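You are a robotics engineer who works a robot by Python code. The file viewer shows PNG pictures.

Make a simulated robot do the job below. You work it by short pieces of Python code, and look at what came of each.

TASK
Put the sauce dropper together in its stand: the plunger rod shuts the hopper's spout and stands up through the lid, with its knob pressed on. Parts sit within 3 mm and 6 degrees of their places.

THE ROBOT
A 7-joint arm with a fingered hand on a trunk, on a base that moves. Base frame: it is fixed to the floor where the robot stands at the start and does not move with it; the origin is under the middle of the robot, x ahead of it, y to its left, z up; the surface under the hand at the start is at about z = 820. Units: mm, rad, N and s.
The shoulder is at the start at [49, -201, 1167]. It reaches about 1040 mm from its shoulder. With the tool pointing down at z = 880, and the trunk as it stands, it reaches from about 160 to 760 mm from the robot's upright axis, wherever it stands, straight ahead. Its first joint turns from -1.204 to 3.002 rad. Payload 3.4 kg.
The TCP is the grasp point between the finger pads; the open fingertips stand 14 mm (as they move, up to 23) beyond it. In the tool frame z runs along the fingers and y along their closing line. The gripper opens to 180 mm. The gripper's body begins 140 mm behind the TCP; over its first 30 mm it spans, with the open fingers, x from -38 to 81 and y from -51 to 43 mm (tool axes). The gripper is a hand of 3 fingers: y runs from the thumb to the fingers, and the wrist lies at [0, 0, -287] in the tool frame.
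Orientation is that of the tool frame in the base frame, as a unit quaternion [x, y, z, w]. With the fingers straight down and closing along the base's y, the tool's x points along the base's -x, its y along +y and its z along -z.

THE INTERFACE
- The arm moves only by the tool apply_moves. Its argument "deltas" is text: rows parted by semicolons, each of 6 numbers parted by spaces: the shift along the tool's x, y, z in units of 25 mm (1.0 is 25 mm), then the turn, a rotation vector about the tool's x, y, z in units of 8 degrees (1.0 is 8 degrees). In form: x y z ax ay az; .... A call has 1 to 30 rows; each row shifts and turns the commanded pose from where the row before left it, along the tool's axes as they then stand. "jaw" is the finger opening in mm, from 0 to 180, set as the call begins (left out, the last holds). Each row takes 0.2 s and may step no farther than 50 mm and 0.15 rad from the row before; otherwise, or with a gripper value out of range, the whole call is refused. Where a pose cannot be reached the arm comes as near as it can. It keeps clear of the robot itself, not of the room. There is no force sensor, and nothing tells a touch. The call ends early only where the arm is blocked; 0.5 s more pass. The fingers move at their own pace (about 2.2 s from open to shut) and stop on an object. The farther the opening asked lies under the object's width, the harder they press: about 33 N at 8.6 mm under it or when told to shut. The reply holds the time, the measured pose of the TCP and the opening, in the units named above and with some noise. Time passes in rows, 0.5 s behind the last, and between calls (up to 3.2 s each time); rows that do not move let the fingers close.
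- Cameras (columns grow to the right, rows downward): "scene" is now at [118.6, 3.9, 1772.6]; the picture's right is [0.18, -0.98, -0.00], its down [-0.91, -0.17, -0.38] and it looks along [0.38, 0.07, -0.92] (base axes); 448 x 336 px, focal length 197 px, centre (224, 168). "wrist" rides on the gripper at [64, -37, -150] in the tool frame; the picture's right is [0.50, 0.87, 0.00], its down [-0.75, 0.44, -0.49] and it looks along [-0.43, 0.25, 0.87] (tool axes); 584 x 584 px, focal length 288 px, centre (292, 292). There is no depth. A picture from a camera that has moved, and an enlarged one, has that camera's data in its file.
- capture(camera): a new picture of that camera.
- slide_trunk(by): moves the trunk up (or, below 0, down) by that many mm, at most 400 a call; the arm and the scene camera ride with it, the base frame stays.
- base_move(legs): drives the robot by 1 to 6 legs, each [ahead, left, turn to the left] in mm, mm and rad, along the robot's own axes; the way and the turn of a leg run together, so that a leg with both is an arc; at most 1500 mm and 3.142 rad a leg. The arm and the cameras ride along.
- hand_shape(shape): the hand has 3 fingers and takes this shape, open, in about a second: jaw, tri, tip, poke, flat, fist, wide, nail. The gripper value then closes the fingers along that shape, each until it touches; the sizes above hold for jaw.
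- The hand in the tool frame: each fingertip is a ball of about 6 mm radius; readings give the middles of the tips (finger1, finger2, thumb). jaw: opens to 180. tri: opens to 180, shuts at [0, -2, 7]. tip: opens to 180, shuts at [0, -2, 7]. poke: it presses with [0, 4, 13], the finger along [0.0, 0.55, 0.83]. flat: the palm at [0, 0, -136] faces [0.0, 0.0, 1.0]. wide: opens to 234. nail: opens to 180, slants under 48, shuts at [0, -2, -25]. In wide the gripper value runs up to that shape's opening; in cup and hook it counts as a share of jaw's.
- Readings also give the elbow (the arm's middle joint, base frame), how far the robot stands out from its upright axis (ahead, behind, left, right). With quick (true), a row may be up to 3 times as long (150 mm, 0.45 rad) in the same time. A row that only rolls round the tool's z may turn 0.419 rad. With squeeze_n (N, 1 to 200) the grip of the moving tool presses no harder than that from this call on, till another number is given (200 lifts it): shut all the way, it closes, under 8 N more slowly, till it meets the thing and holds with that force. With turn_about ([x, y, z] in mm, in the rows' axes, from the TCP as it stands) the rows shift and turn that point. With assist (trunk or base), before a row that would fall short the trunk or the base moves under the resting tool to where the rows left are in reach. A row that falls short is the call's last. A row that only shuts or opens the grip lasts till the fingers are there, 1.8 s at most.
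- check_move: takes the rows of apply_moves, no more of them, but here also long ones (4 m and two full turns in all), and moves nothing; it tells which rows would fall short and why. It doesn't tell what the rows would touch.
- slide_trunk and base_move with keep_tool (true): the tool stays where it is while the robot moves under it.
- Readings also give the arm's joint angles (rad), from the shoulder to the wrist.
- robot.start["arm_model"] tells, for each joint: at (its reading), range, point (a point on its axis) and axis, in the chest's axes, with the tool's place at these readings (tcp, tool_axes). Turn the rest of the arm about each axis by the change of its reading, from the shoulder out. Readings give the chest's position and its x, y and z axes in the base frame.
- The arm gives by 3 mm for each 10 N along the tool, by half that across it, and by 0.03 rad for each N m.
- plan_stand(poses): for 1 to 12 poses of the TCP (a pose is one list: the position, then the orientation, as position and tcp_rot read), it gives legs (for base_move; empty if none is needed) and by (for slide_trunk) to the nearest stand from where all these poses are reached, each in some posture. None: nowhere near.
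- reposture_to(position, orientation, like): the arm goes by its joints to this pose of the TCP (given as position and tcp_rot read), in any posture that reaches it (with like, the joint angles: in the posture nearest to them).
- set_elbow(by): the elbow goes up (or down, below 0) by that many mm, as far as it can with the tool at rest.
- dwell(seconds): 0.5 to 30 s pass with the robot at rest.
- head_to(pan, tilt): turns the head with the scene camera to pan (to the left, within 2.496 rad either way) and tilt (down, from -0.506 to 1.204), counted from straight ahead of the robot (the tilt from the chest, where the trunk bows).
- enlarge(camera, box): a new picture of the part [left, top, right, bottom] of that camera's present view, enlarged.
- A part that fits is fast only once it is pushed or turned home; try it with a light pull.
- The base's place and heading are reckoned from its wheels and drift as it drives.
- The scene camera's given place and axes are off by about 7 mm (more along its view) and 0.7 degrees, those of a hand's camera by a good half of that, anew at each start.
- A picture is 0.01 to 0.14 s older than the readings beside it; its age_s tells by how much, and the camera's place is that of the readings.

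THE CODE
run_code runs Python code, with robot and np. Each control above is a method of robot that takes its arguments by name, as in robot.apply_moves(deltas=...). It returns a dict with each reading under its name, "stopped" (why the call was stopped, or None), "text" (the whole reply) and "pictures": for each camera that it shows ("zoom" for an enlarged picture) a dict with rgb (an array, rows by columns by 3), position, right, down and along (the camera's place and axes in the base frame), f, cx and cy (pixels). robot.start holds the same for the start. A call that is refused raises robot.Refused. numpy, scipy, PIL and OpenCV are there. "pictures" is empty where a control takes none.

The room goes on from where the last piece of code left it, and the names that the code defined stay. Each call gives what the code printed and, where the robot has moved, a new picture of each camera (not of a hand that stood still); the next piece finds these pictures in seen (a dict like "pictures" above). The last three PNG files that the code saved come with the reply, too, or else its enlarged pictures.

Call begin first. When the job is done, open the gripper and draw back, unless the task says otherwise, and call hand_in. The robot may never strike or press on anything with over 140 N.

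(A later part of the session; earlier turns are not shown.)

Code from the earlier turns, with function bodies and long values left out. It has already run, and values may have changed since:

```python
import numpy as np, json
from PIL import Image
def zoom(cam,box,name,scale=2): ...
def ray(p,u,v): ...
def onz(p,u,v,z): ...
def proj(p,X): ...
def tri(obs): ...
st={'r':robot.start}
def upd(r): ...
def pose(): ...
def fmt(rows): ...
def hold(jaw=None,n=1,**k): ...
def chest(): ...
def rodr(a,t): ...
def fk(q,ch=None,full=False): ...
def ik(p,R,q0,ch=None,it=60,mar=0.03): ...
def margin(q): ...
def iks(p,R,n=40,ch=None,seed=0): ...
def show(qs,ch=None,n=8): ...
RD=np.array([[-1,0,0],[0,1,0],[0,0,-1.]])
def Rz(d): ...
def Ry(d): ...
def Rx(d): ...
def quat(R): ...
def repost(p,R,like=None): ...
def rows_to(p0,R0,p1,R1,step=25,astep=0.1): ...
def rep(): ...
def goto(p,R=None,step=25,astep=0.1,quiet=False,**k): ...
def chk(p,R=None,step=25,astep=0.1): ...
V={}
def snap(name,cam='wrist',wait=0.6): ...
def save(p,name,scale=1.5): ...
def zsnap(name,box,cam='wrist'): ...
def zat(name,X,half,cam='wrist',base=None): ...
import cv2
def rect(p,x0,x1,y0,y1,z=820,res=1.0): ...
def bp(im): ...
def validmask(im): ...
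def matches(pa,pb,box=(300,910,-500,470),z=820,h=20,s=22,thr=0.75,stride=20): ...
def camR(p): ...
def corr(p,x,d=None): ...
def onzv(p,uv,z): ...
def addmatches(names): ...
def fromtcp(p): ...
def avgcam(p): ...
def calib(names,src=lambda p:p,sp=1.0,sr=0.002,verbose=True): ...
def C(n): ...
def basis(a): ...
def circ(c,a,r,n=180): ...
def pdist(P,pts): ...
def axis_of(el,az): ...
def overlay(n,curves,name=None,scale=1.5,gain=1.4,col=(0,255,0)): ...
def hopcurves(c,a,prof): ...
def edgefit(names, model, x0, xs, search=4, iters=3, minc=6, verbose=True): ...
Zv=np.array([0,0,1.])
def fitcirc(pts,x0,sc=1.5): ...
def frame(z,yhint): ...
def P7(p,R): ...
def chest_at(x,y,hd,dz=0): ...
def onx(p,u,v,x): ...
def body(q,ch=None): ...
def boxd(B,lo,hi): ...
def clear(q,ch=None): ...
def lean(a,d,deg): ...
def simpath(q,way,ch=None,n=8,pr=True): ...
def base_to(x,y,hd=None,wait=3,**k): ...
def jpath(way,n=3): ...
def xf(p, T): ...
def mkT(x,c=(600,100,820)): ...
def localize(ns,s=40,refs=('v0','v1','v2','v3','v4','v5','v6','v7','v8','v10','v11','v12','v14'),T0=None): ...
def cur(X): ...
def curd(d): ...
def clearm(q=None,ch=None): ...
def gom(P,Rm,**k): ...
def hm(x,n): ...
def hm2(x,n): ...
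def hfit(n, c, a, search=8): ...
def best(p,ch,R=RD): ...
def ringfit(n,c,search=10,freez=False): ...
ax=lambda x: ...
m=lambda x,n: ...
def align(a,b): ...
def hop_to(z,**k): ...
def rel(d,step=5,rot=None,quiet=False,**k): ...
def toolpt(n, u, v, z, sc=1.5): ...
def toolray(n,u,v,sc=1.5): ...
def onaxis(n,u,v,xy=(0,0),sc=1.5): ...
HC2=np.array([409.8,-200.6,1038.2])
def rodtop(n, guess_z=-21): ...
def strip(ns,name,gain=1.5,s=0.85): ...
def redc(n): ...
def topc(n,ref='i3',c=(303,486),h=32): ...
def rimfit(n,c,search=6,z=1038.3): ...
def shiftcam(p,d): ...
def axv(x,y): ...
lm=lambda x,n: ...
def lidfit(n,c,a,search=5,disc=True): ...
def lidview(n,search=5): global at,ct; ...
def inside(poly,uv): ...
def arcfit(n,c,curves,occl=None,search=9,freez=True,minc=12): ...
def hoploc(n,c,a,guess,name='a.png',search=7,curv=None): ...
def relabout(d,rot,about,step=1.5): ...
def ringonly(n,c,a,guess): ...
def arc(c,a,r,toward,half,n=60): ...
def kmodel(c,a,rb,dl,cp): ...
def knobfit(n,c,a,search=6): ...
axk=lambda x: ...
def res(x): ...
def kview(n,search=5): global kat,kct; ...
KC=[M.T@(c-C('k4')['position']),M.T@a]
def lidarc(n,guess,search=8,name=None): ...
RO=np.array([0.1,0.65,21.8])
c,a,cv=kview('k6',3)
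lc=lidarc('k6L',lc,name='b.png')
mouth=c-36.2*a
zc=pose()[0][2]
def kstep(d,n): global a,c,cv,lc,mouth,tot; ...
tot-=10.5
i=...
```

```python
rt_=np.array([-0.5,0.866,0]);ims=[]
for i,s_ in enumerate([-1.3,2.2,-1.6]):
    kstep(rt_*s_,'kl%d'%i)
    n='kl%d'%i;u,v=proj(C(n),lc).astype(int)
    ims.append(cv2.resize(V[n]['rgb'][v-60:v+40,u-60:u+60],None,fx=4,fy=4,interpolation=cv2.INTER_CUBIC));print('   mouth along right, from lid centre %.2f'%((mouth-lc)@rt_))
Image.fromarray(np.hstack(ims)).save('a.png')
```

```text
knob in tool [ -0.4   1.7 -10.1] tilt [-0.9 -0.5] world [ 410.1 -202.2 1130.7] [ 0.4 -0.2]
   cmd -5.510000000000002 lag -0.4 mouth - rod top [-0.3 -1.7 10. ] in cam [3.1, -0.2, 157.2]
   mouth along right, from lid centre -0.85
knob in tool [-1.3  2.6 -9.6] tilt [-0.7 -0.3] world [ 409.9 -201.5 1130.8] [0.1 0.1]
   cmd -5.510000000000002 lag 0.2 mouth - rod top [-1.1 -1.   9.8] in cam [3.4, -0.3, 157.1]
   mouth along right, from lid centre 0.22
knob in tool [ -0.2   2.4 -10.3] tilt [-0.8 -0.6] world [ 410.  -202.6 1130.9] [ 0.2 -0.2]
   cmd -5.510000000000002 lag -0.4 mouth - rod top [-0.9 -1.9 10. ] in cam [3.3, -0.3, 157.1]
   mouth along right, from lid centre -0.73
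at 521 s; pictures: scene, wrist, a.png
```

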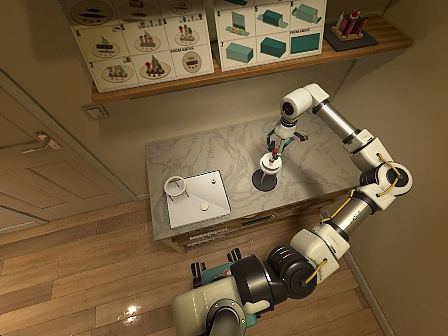

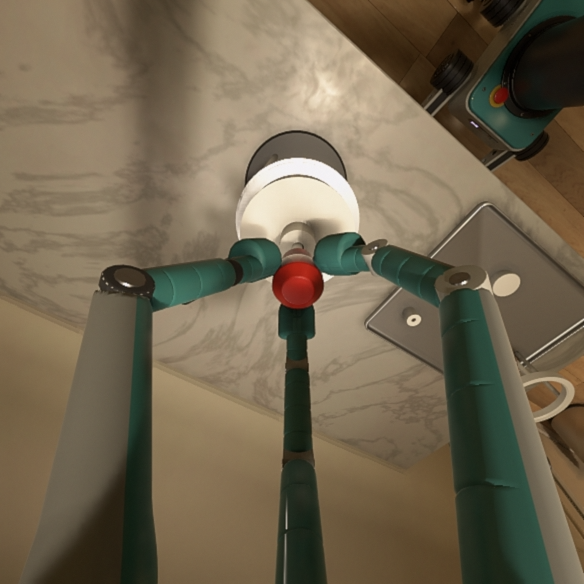

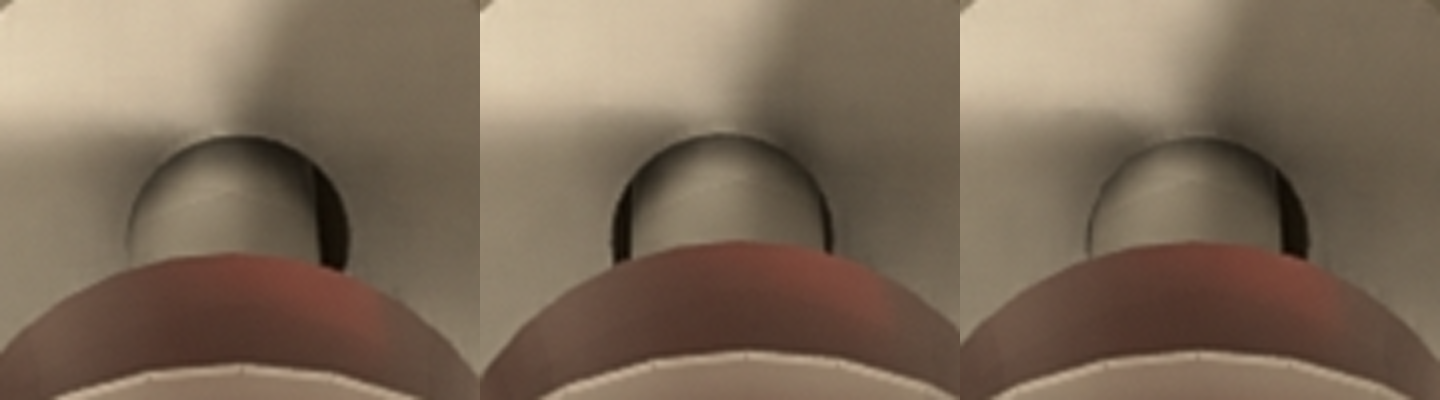

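```python
for i,d in enumerate([(0.4,0.8,-10),(0,0,-8),(0,0,-3),(0,0,-2)]):
    kstep(np.array(d),'kd%d'%i)
rel([0,0,1.5],1,quiet=True)
r=hold(36,n=3);r=hold(65,n=2)
rel([0,0,55],10)
snap('w40',wait=1);save(zat('f1',HC2+[0,0,20],110),'a.png')
save(zat('sc17',HC2+[0,0,0],38,'scene'),'b.png',2)
```

```text
knob in tool [-1.2  3.2 -9.9] tilt [-0.9 -0.3] world [ 409.8 -201.4 1121.5] [0.3 0.1]
   cmd 4.489999999999998 lag 0.6 mouth - rod top [-0.8 -1.1  0.3] in cam [3.4, -0.3, 157.2]
knob in tool [ -0.7   3.2 -10.3] tilt [-0.8 -0.1] world [ 409.9 -200.4 1113.4] [0.2 0.3]
   cmd 12.489999999999998 lag 0.1 mouth - rod top [-0.9 -0.5 -7.3] in cam [3.3, -0.3, 157.2]
knob in tool [  0.5   3.5 -10.6] tilt [-0.9  0. ] world [ 409.5 -201.  1110.1] [0.3 0.5]
   cmd 15.489999999999998 lag -0.5 mouth - rod top [ -0.6  -0.2 -10.9] in cam [3.4, -0.2, 157.2]
knob in tool [ -0.1   2.6 -10.1] tilt [-1.   0.2] world [ 409.1 -199.5 1111. ] [0.4 0.7]
   cmd 17.49 lag 2.9 mouth - rod top [ -0.3  -0.2 -10.9] in cam [3.5, -0.1, 157.0]
moved [ 0.8 -0.7 57. ] now [ 410.8 -204.1 1155.2] open 64.9 [[32.8, 19.2, 7.6], [-33.5, 19.7, 7.0], [0.2, -39.0, 7.1]]
at 536 s; pictures: scene, wrist, a.png, b.png
```

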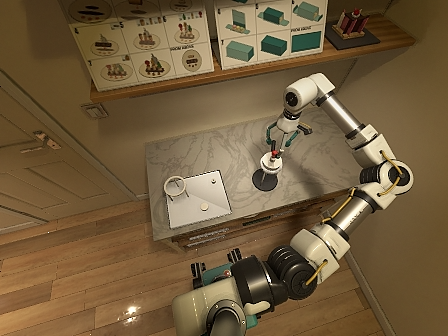

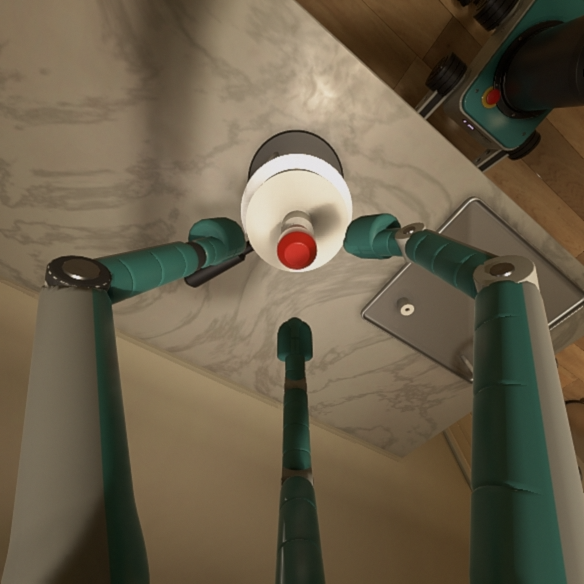

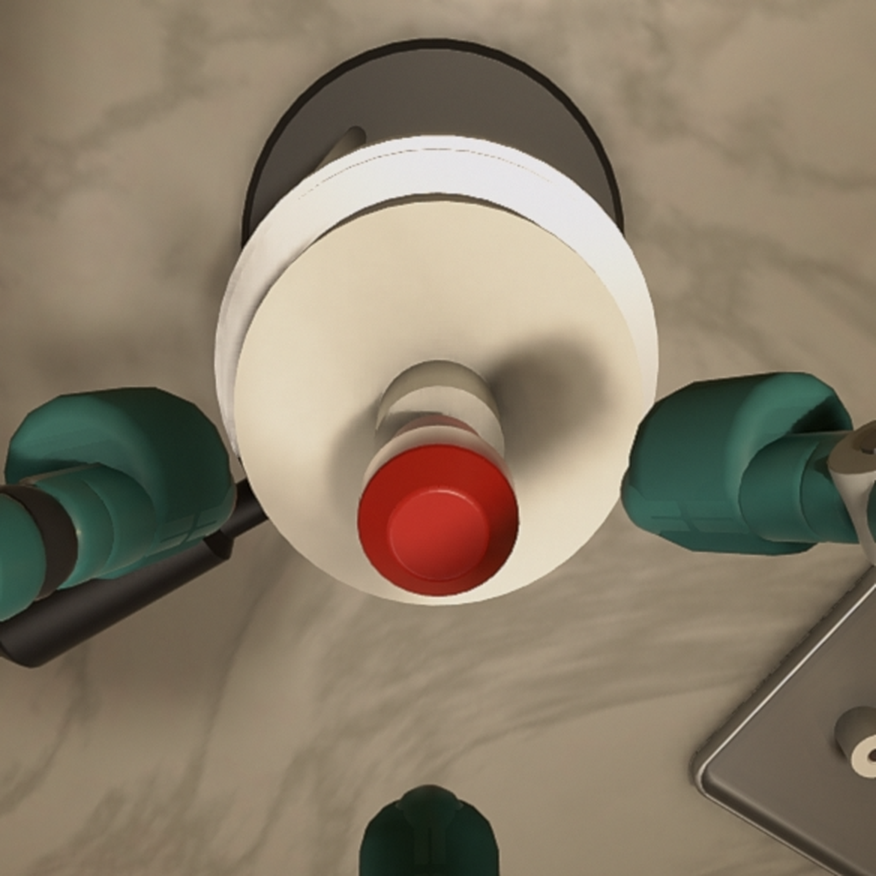

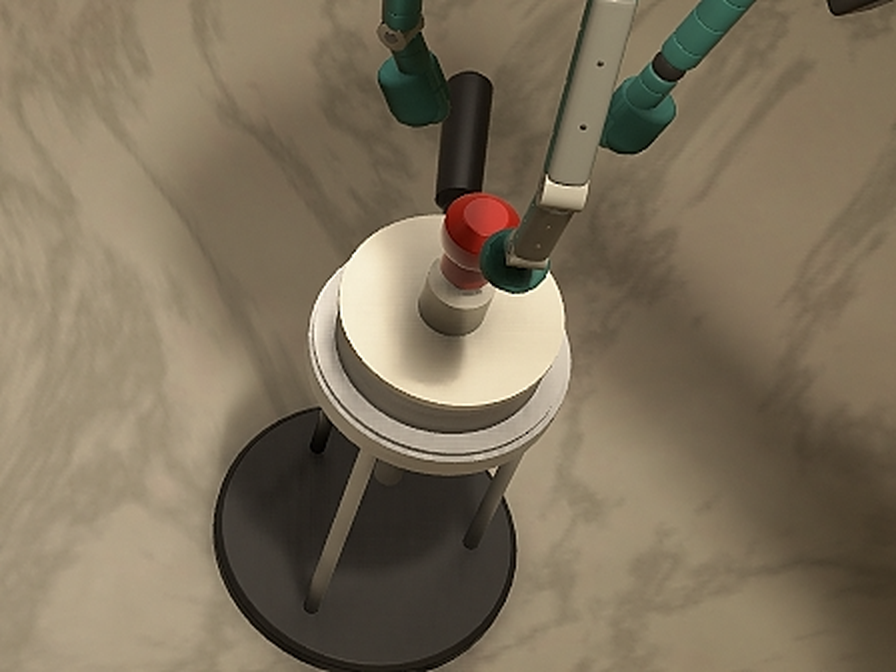

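```python
def measure(n):
    cp=C(n)['position']
    l=lidarc(n,np.array([410.4,-201,1063.]),search=7)
    lx_=edgefit([n],lambda x,n:[circ(x[:3]-22*axv(x[3],x[4]),axv(x[3],x[4]),47.04),arc(x[:3],axv(x[3],x[4]),14,cp,60),arc(x[:3]-22*axv(x[3],x[4]),axv(x[3],x[4]),14,cp,55)],np.r_[l,0,0],[1,1,1,.02,.02],search=2.5,verbose=False)
    g=np.r_[l[:2]-[1,0.7],l[2]-53]
    xr=edgefit([n],lambda x,n:[arc(np.r_[x,g[2]],Zv,55.94,cp,85,150)],g[:2],[1,1],search=4,minc=25,verbose=False)
    xf_=edgefit([n],lambda x,n:[arc(np.r_[x,g[2]+3],Zv,44.6,cp,25,50),arc(np.r_[x,g[2]+3],Zv,53.6,cp,45,90)],xr+[0.5,0.3],[1,1],search=2,minc=8,verbose=False)
    k=edgefit([n],lambda x,n:[circ(x[:3]-6.1*Zv,Zv,14.9)],np.r_[l[:2],l[2]+47],[1,1,1],search=6,iters=5,verbose=False)
    print(n,'ring',xr,'hopper-ring',xf_-xr,'lid-ring',l[:2]-xr,'lid z %.1f'%l[2],'lid tilt',np.degrees(lx_[3:]),'knob-lid',k-l)
    return overlay(n,[arc(np.r_[xr,g[2]],Zv,55.94,cp,85,150),arc(np.r_[xf_,g[2]+3],Zv,53.6,cp,45,90),circ(l-22*Zv,Zv,47.04),circ(k-6.1*Zv,Zv,14.9)],scale=1.3,gain=1,col=(255,0,255))
i1=measure('f1')
goto(np.r_[HC2[:2],1158],Rz(-25)@RD,quiet=True);goto(np.r_[HC2[:2],1158],Rz(215)@RD if False else Rz(-25)@RD,quiet=True)
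goto(np.r_[HC2[:2],1158],Rz(90)@RD,quiet=True);goto(np.r_[HC2[:2],1158],Rz(190)@RD,quiet=True)
snap('w41',wait=1);zat('f2',HC2+[0,0,20],110)
i2=measure('f2');Image.fromarray(np.hstack([i1,i2])).save('a.png');rep()
```

```text
f1 ring [ 409.4 -201.6] hopper-ring [0.5 0.3] lid-ring [1.2 1. ] lid z 1063.3 lid tilt [-0. -0.] knob-lid [ 0.7 -0.4 46.3]
f2 ring [ 408.5 -201. ] hopper-ring [0.9 0.5] lid-ring [1.  0.7] lid z 1063.2 lid tilt [-0.2 -0.1] knob-lid [ 1.   0.2 46.9]
pos [409.3, -198.2, 1158.1] rot [0.996, 0.085, 0.001, 0.0] open 64.9 q [2.061, 1.216, -1.723, 1.569, -1.414, 1.857, -1.417] elbow [98.0, -332.5, 1342.1] t 548.3
at 548 s; pictures: scene, wrist, a.png
```

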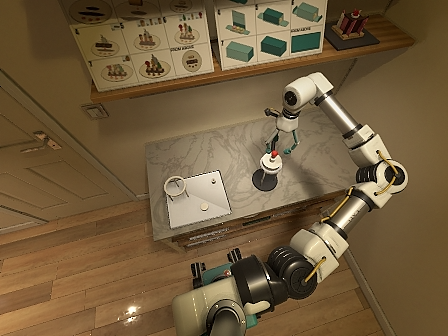

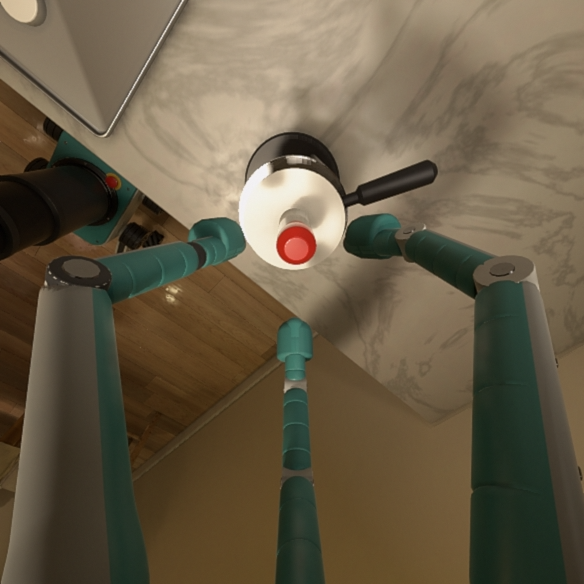

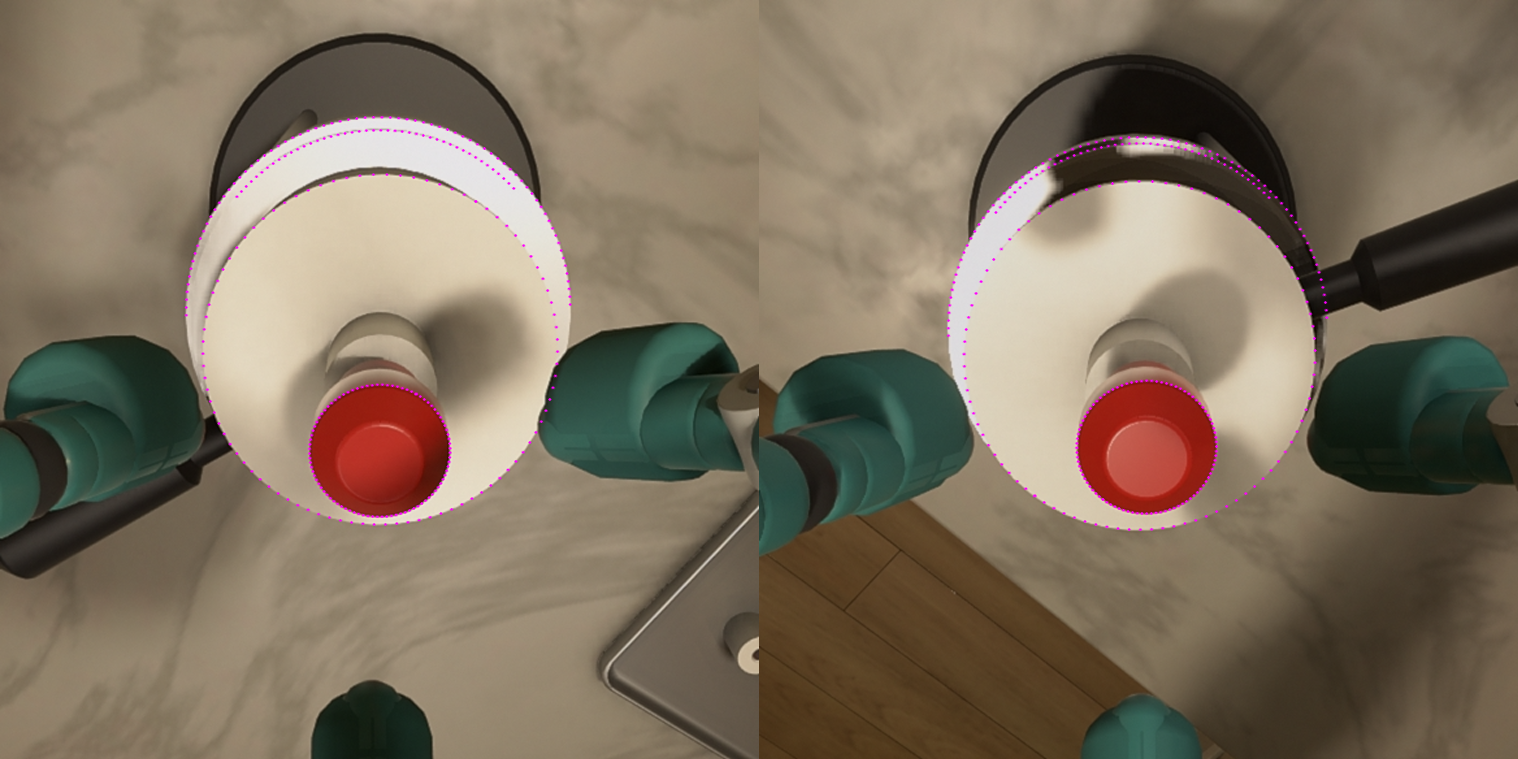

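```python
goto((400,40,1160),Rz(215)@RD,quiet=True)
RS=Rx(-38)@Rz(215)@RD
chk((400,40,1000),RS)
goto((400,40,1000),RS,quiet=True);hold(150)
snap('w42',wait=1);save(zat('f3',HC2+[0,0,-40],125),'a.png',2)
save(zat('f4',HC2+[0,0,25],55),'b.png');save(zat('f5',HC2+[0,0,-140],49),'c.png')
```

```text
every row is in reach
fingertips at the last pose, as now bent (base frame): [[437.0, 40.0, 993.0], [383.0, 10.0, 1017.0], [377.0, 63.0, 976.0]]
at 556 s; pictures: scene, wrist, a.png, b.png, c.png
```

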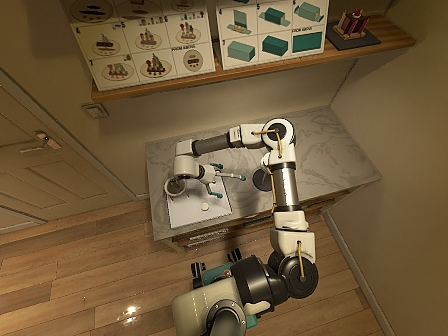

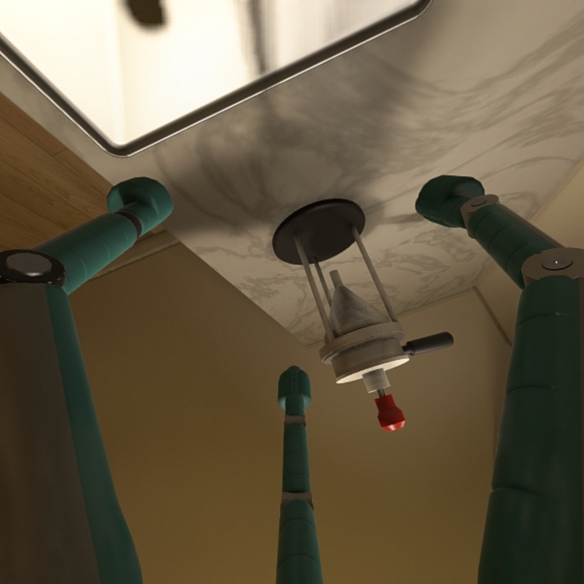

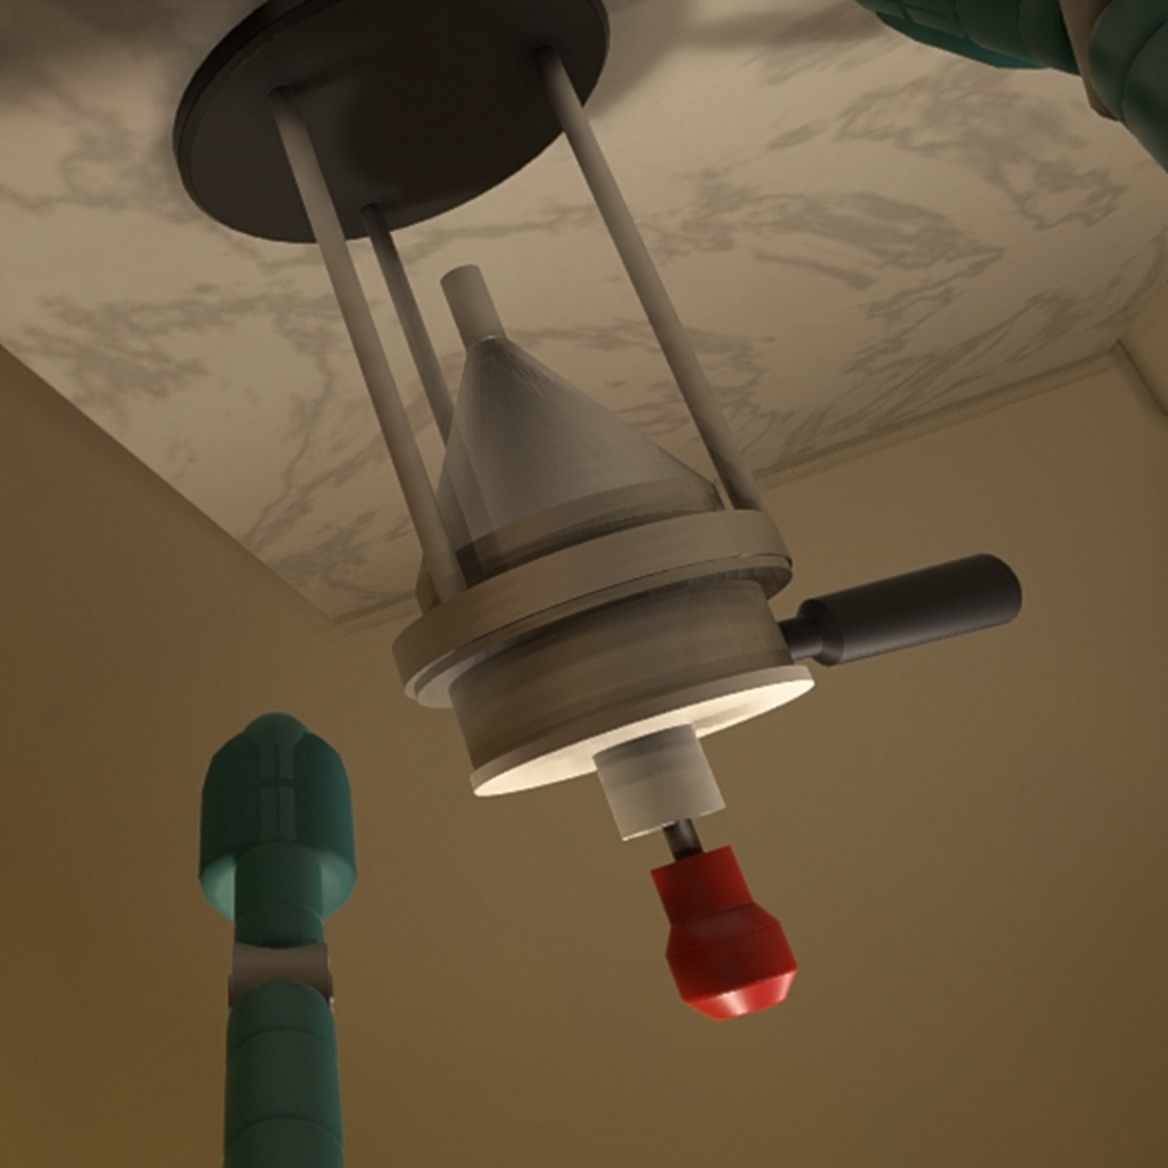

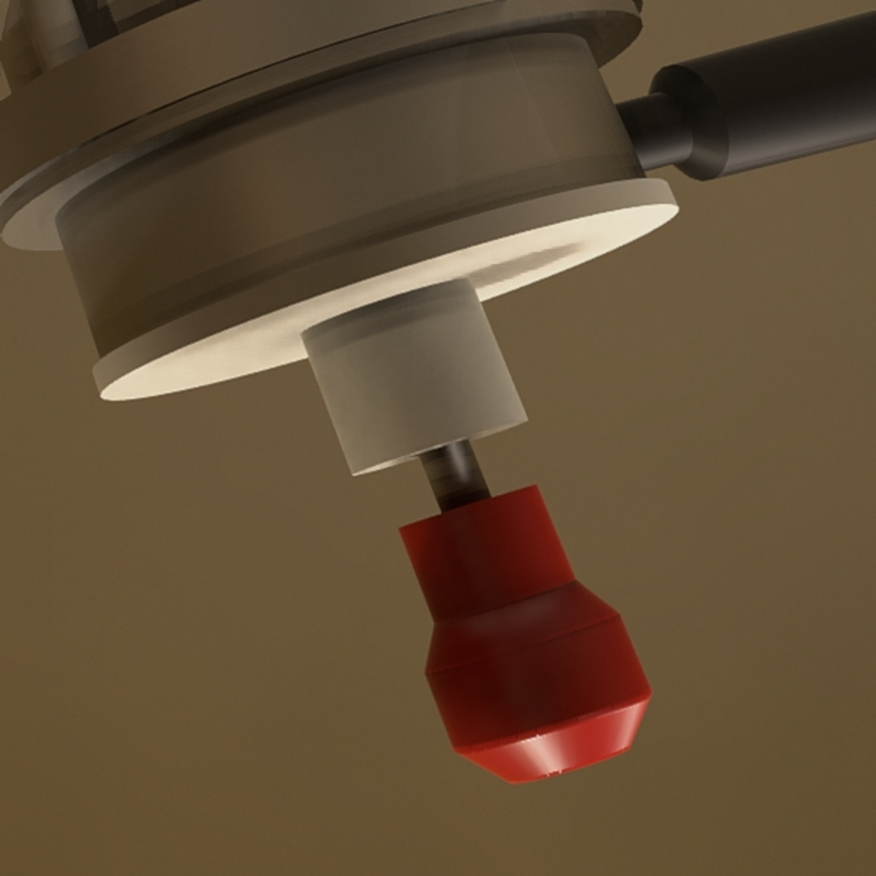

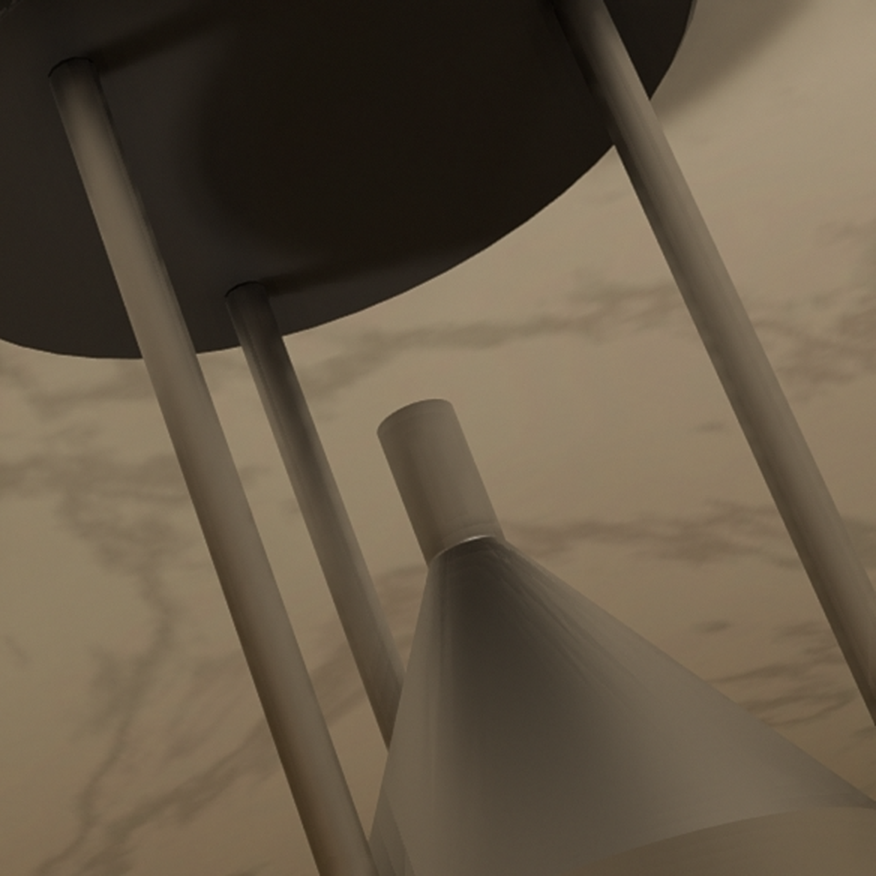

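```python
goto((380,120,1190),Rz(200)@RD,quiet=True);hold(180);rep();print(clearm())
upd(robot.dwell(seconds=2))
save(zat('end',np.array([430,60,880.]),85,'scene'),'a.png',2)
```

```text
pos [378.0, 117.7, 1187.9] rot [0.985, 0.173, -0.002, 0.001] open 179.4 q [2.108, 0.665, -1.705, 1.766, -1.141, 1.682, -0.86] elbow [236.6, -199.0, 1427.7] t 559.1
{'wall': 395, 'shelf': 155, 'brk': 429, 'sw': 555, 'rod': 298, 'rack': 344, 'stand': 221}
at 561 s; pictures: scene, wrist, a.png
```

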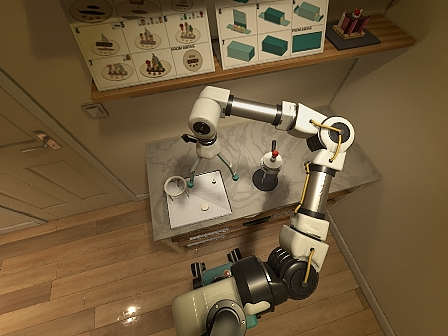

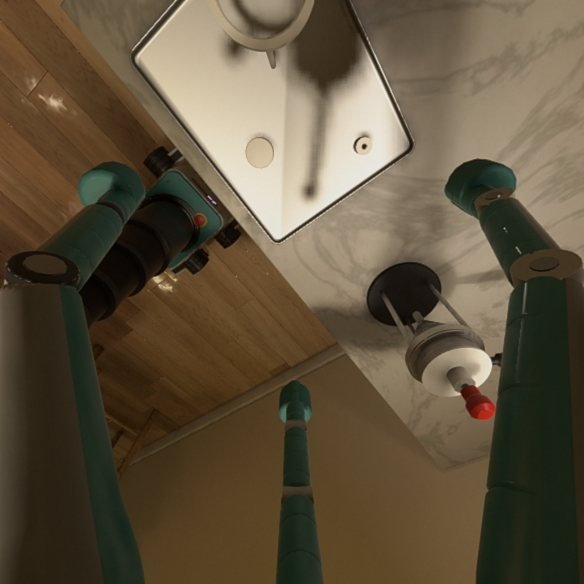

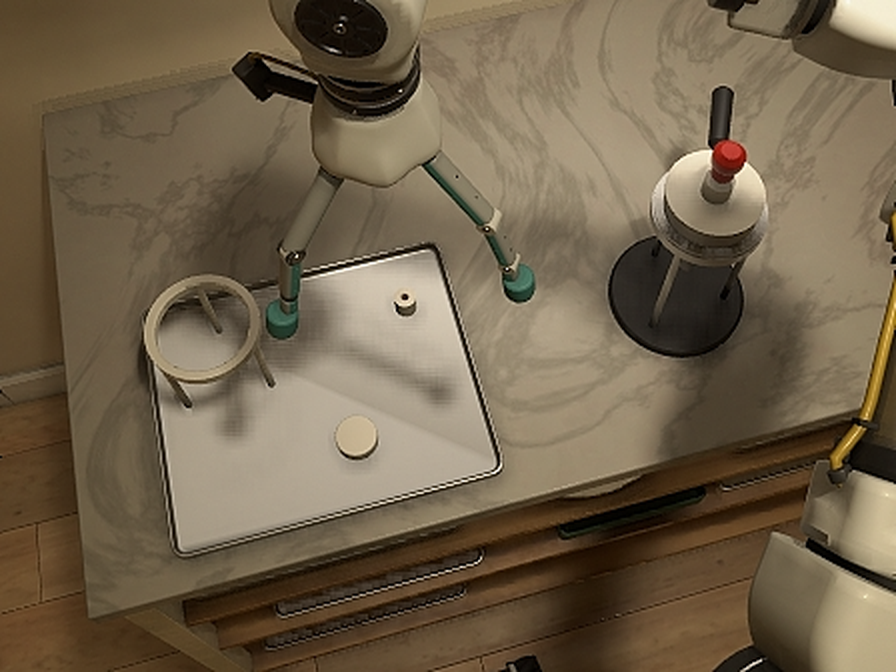

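Request:
hand_in()

```text
Handed in.
```

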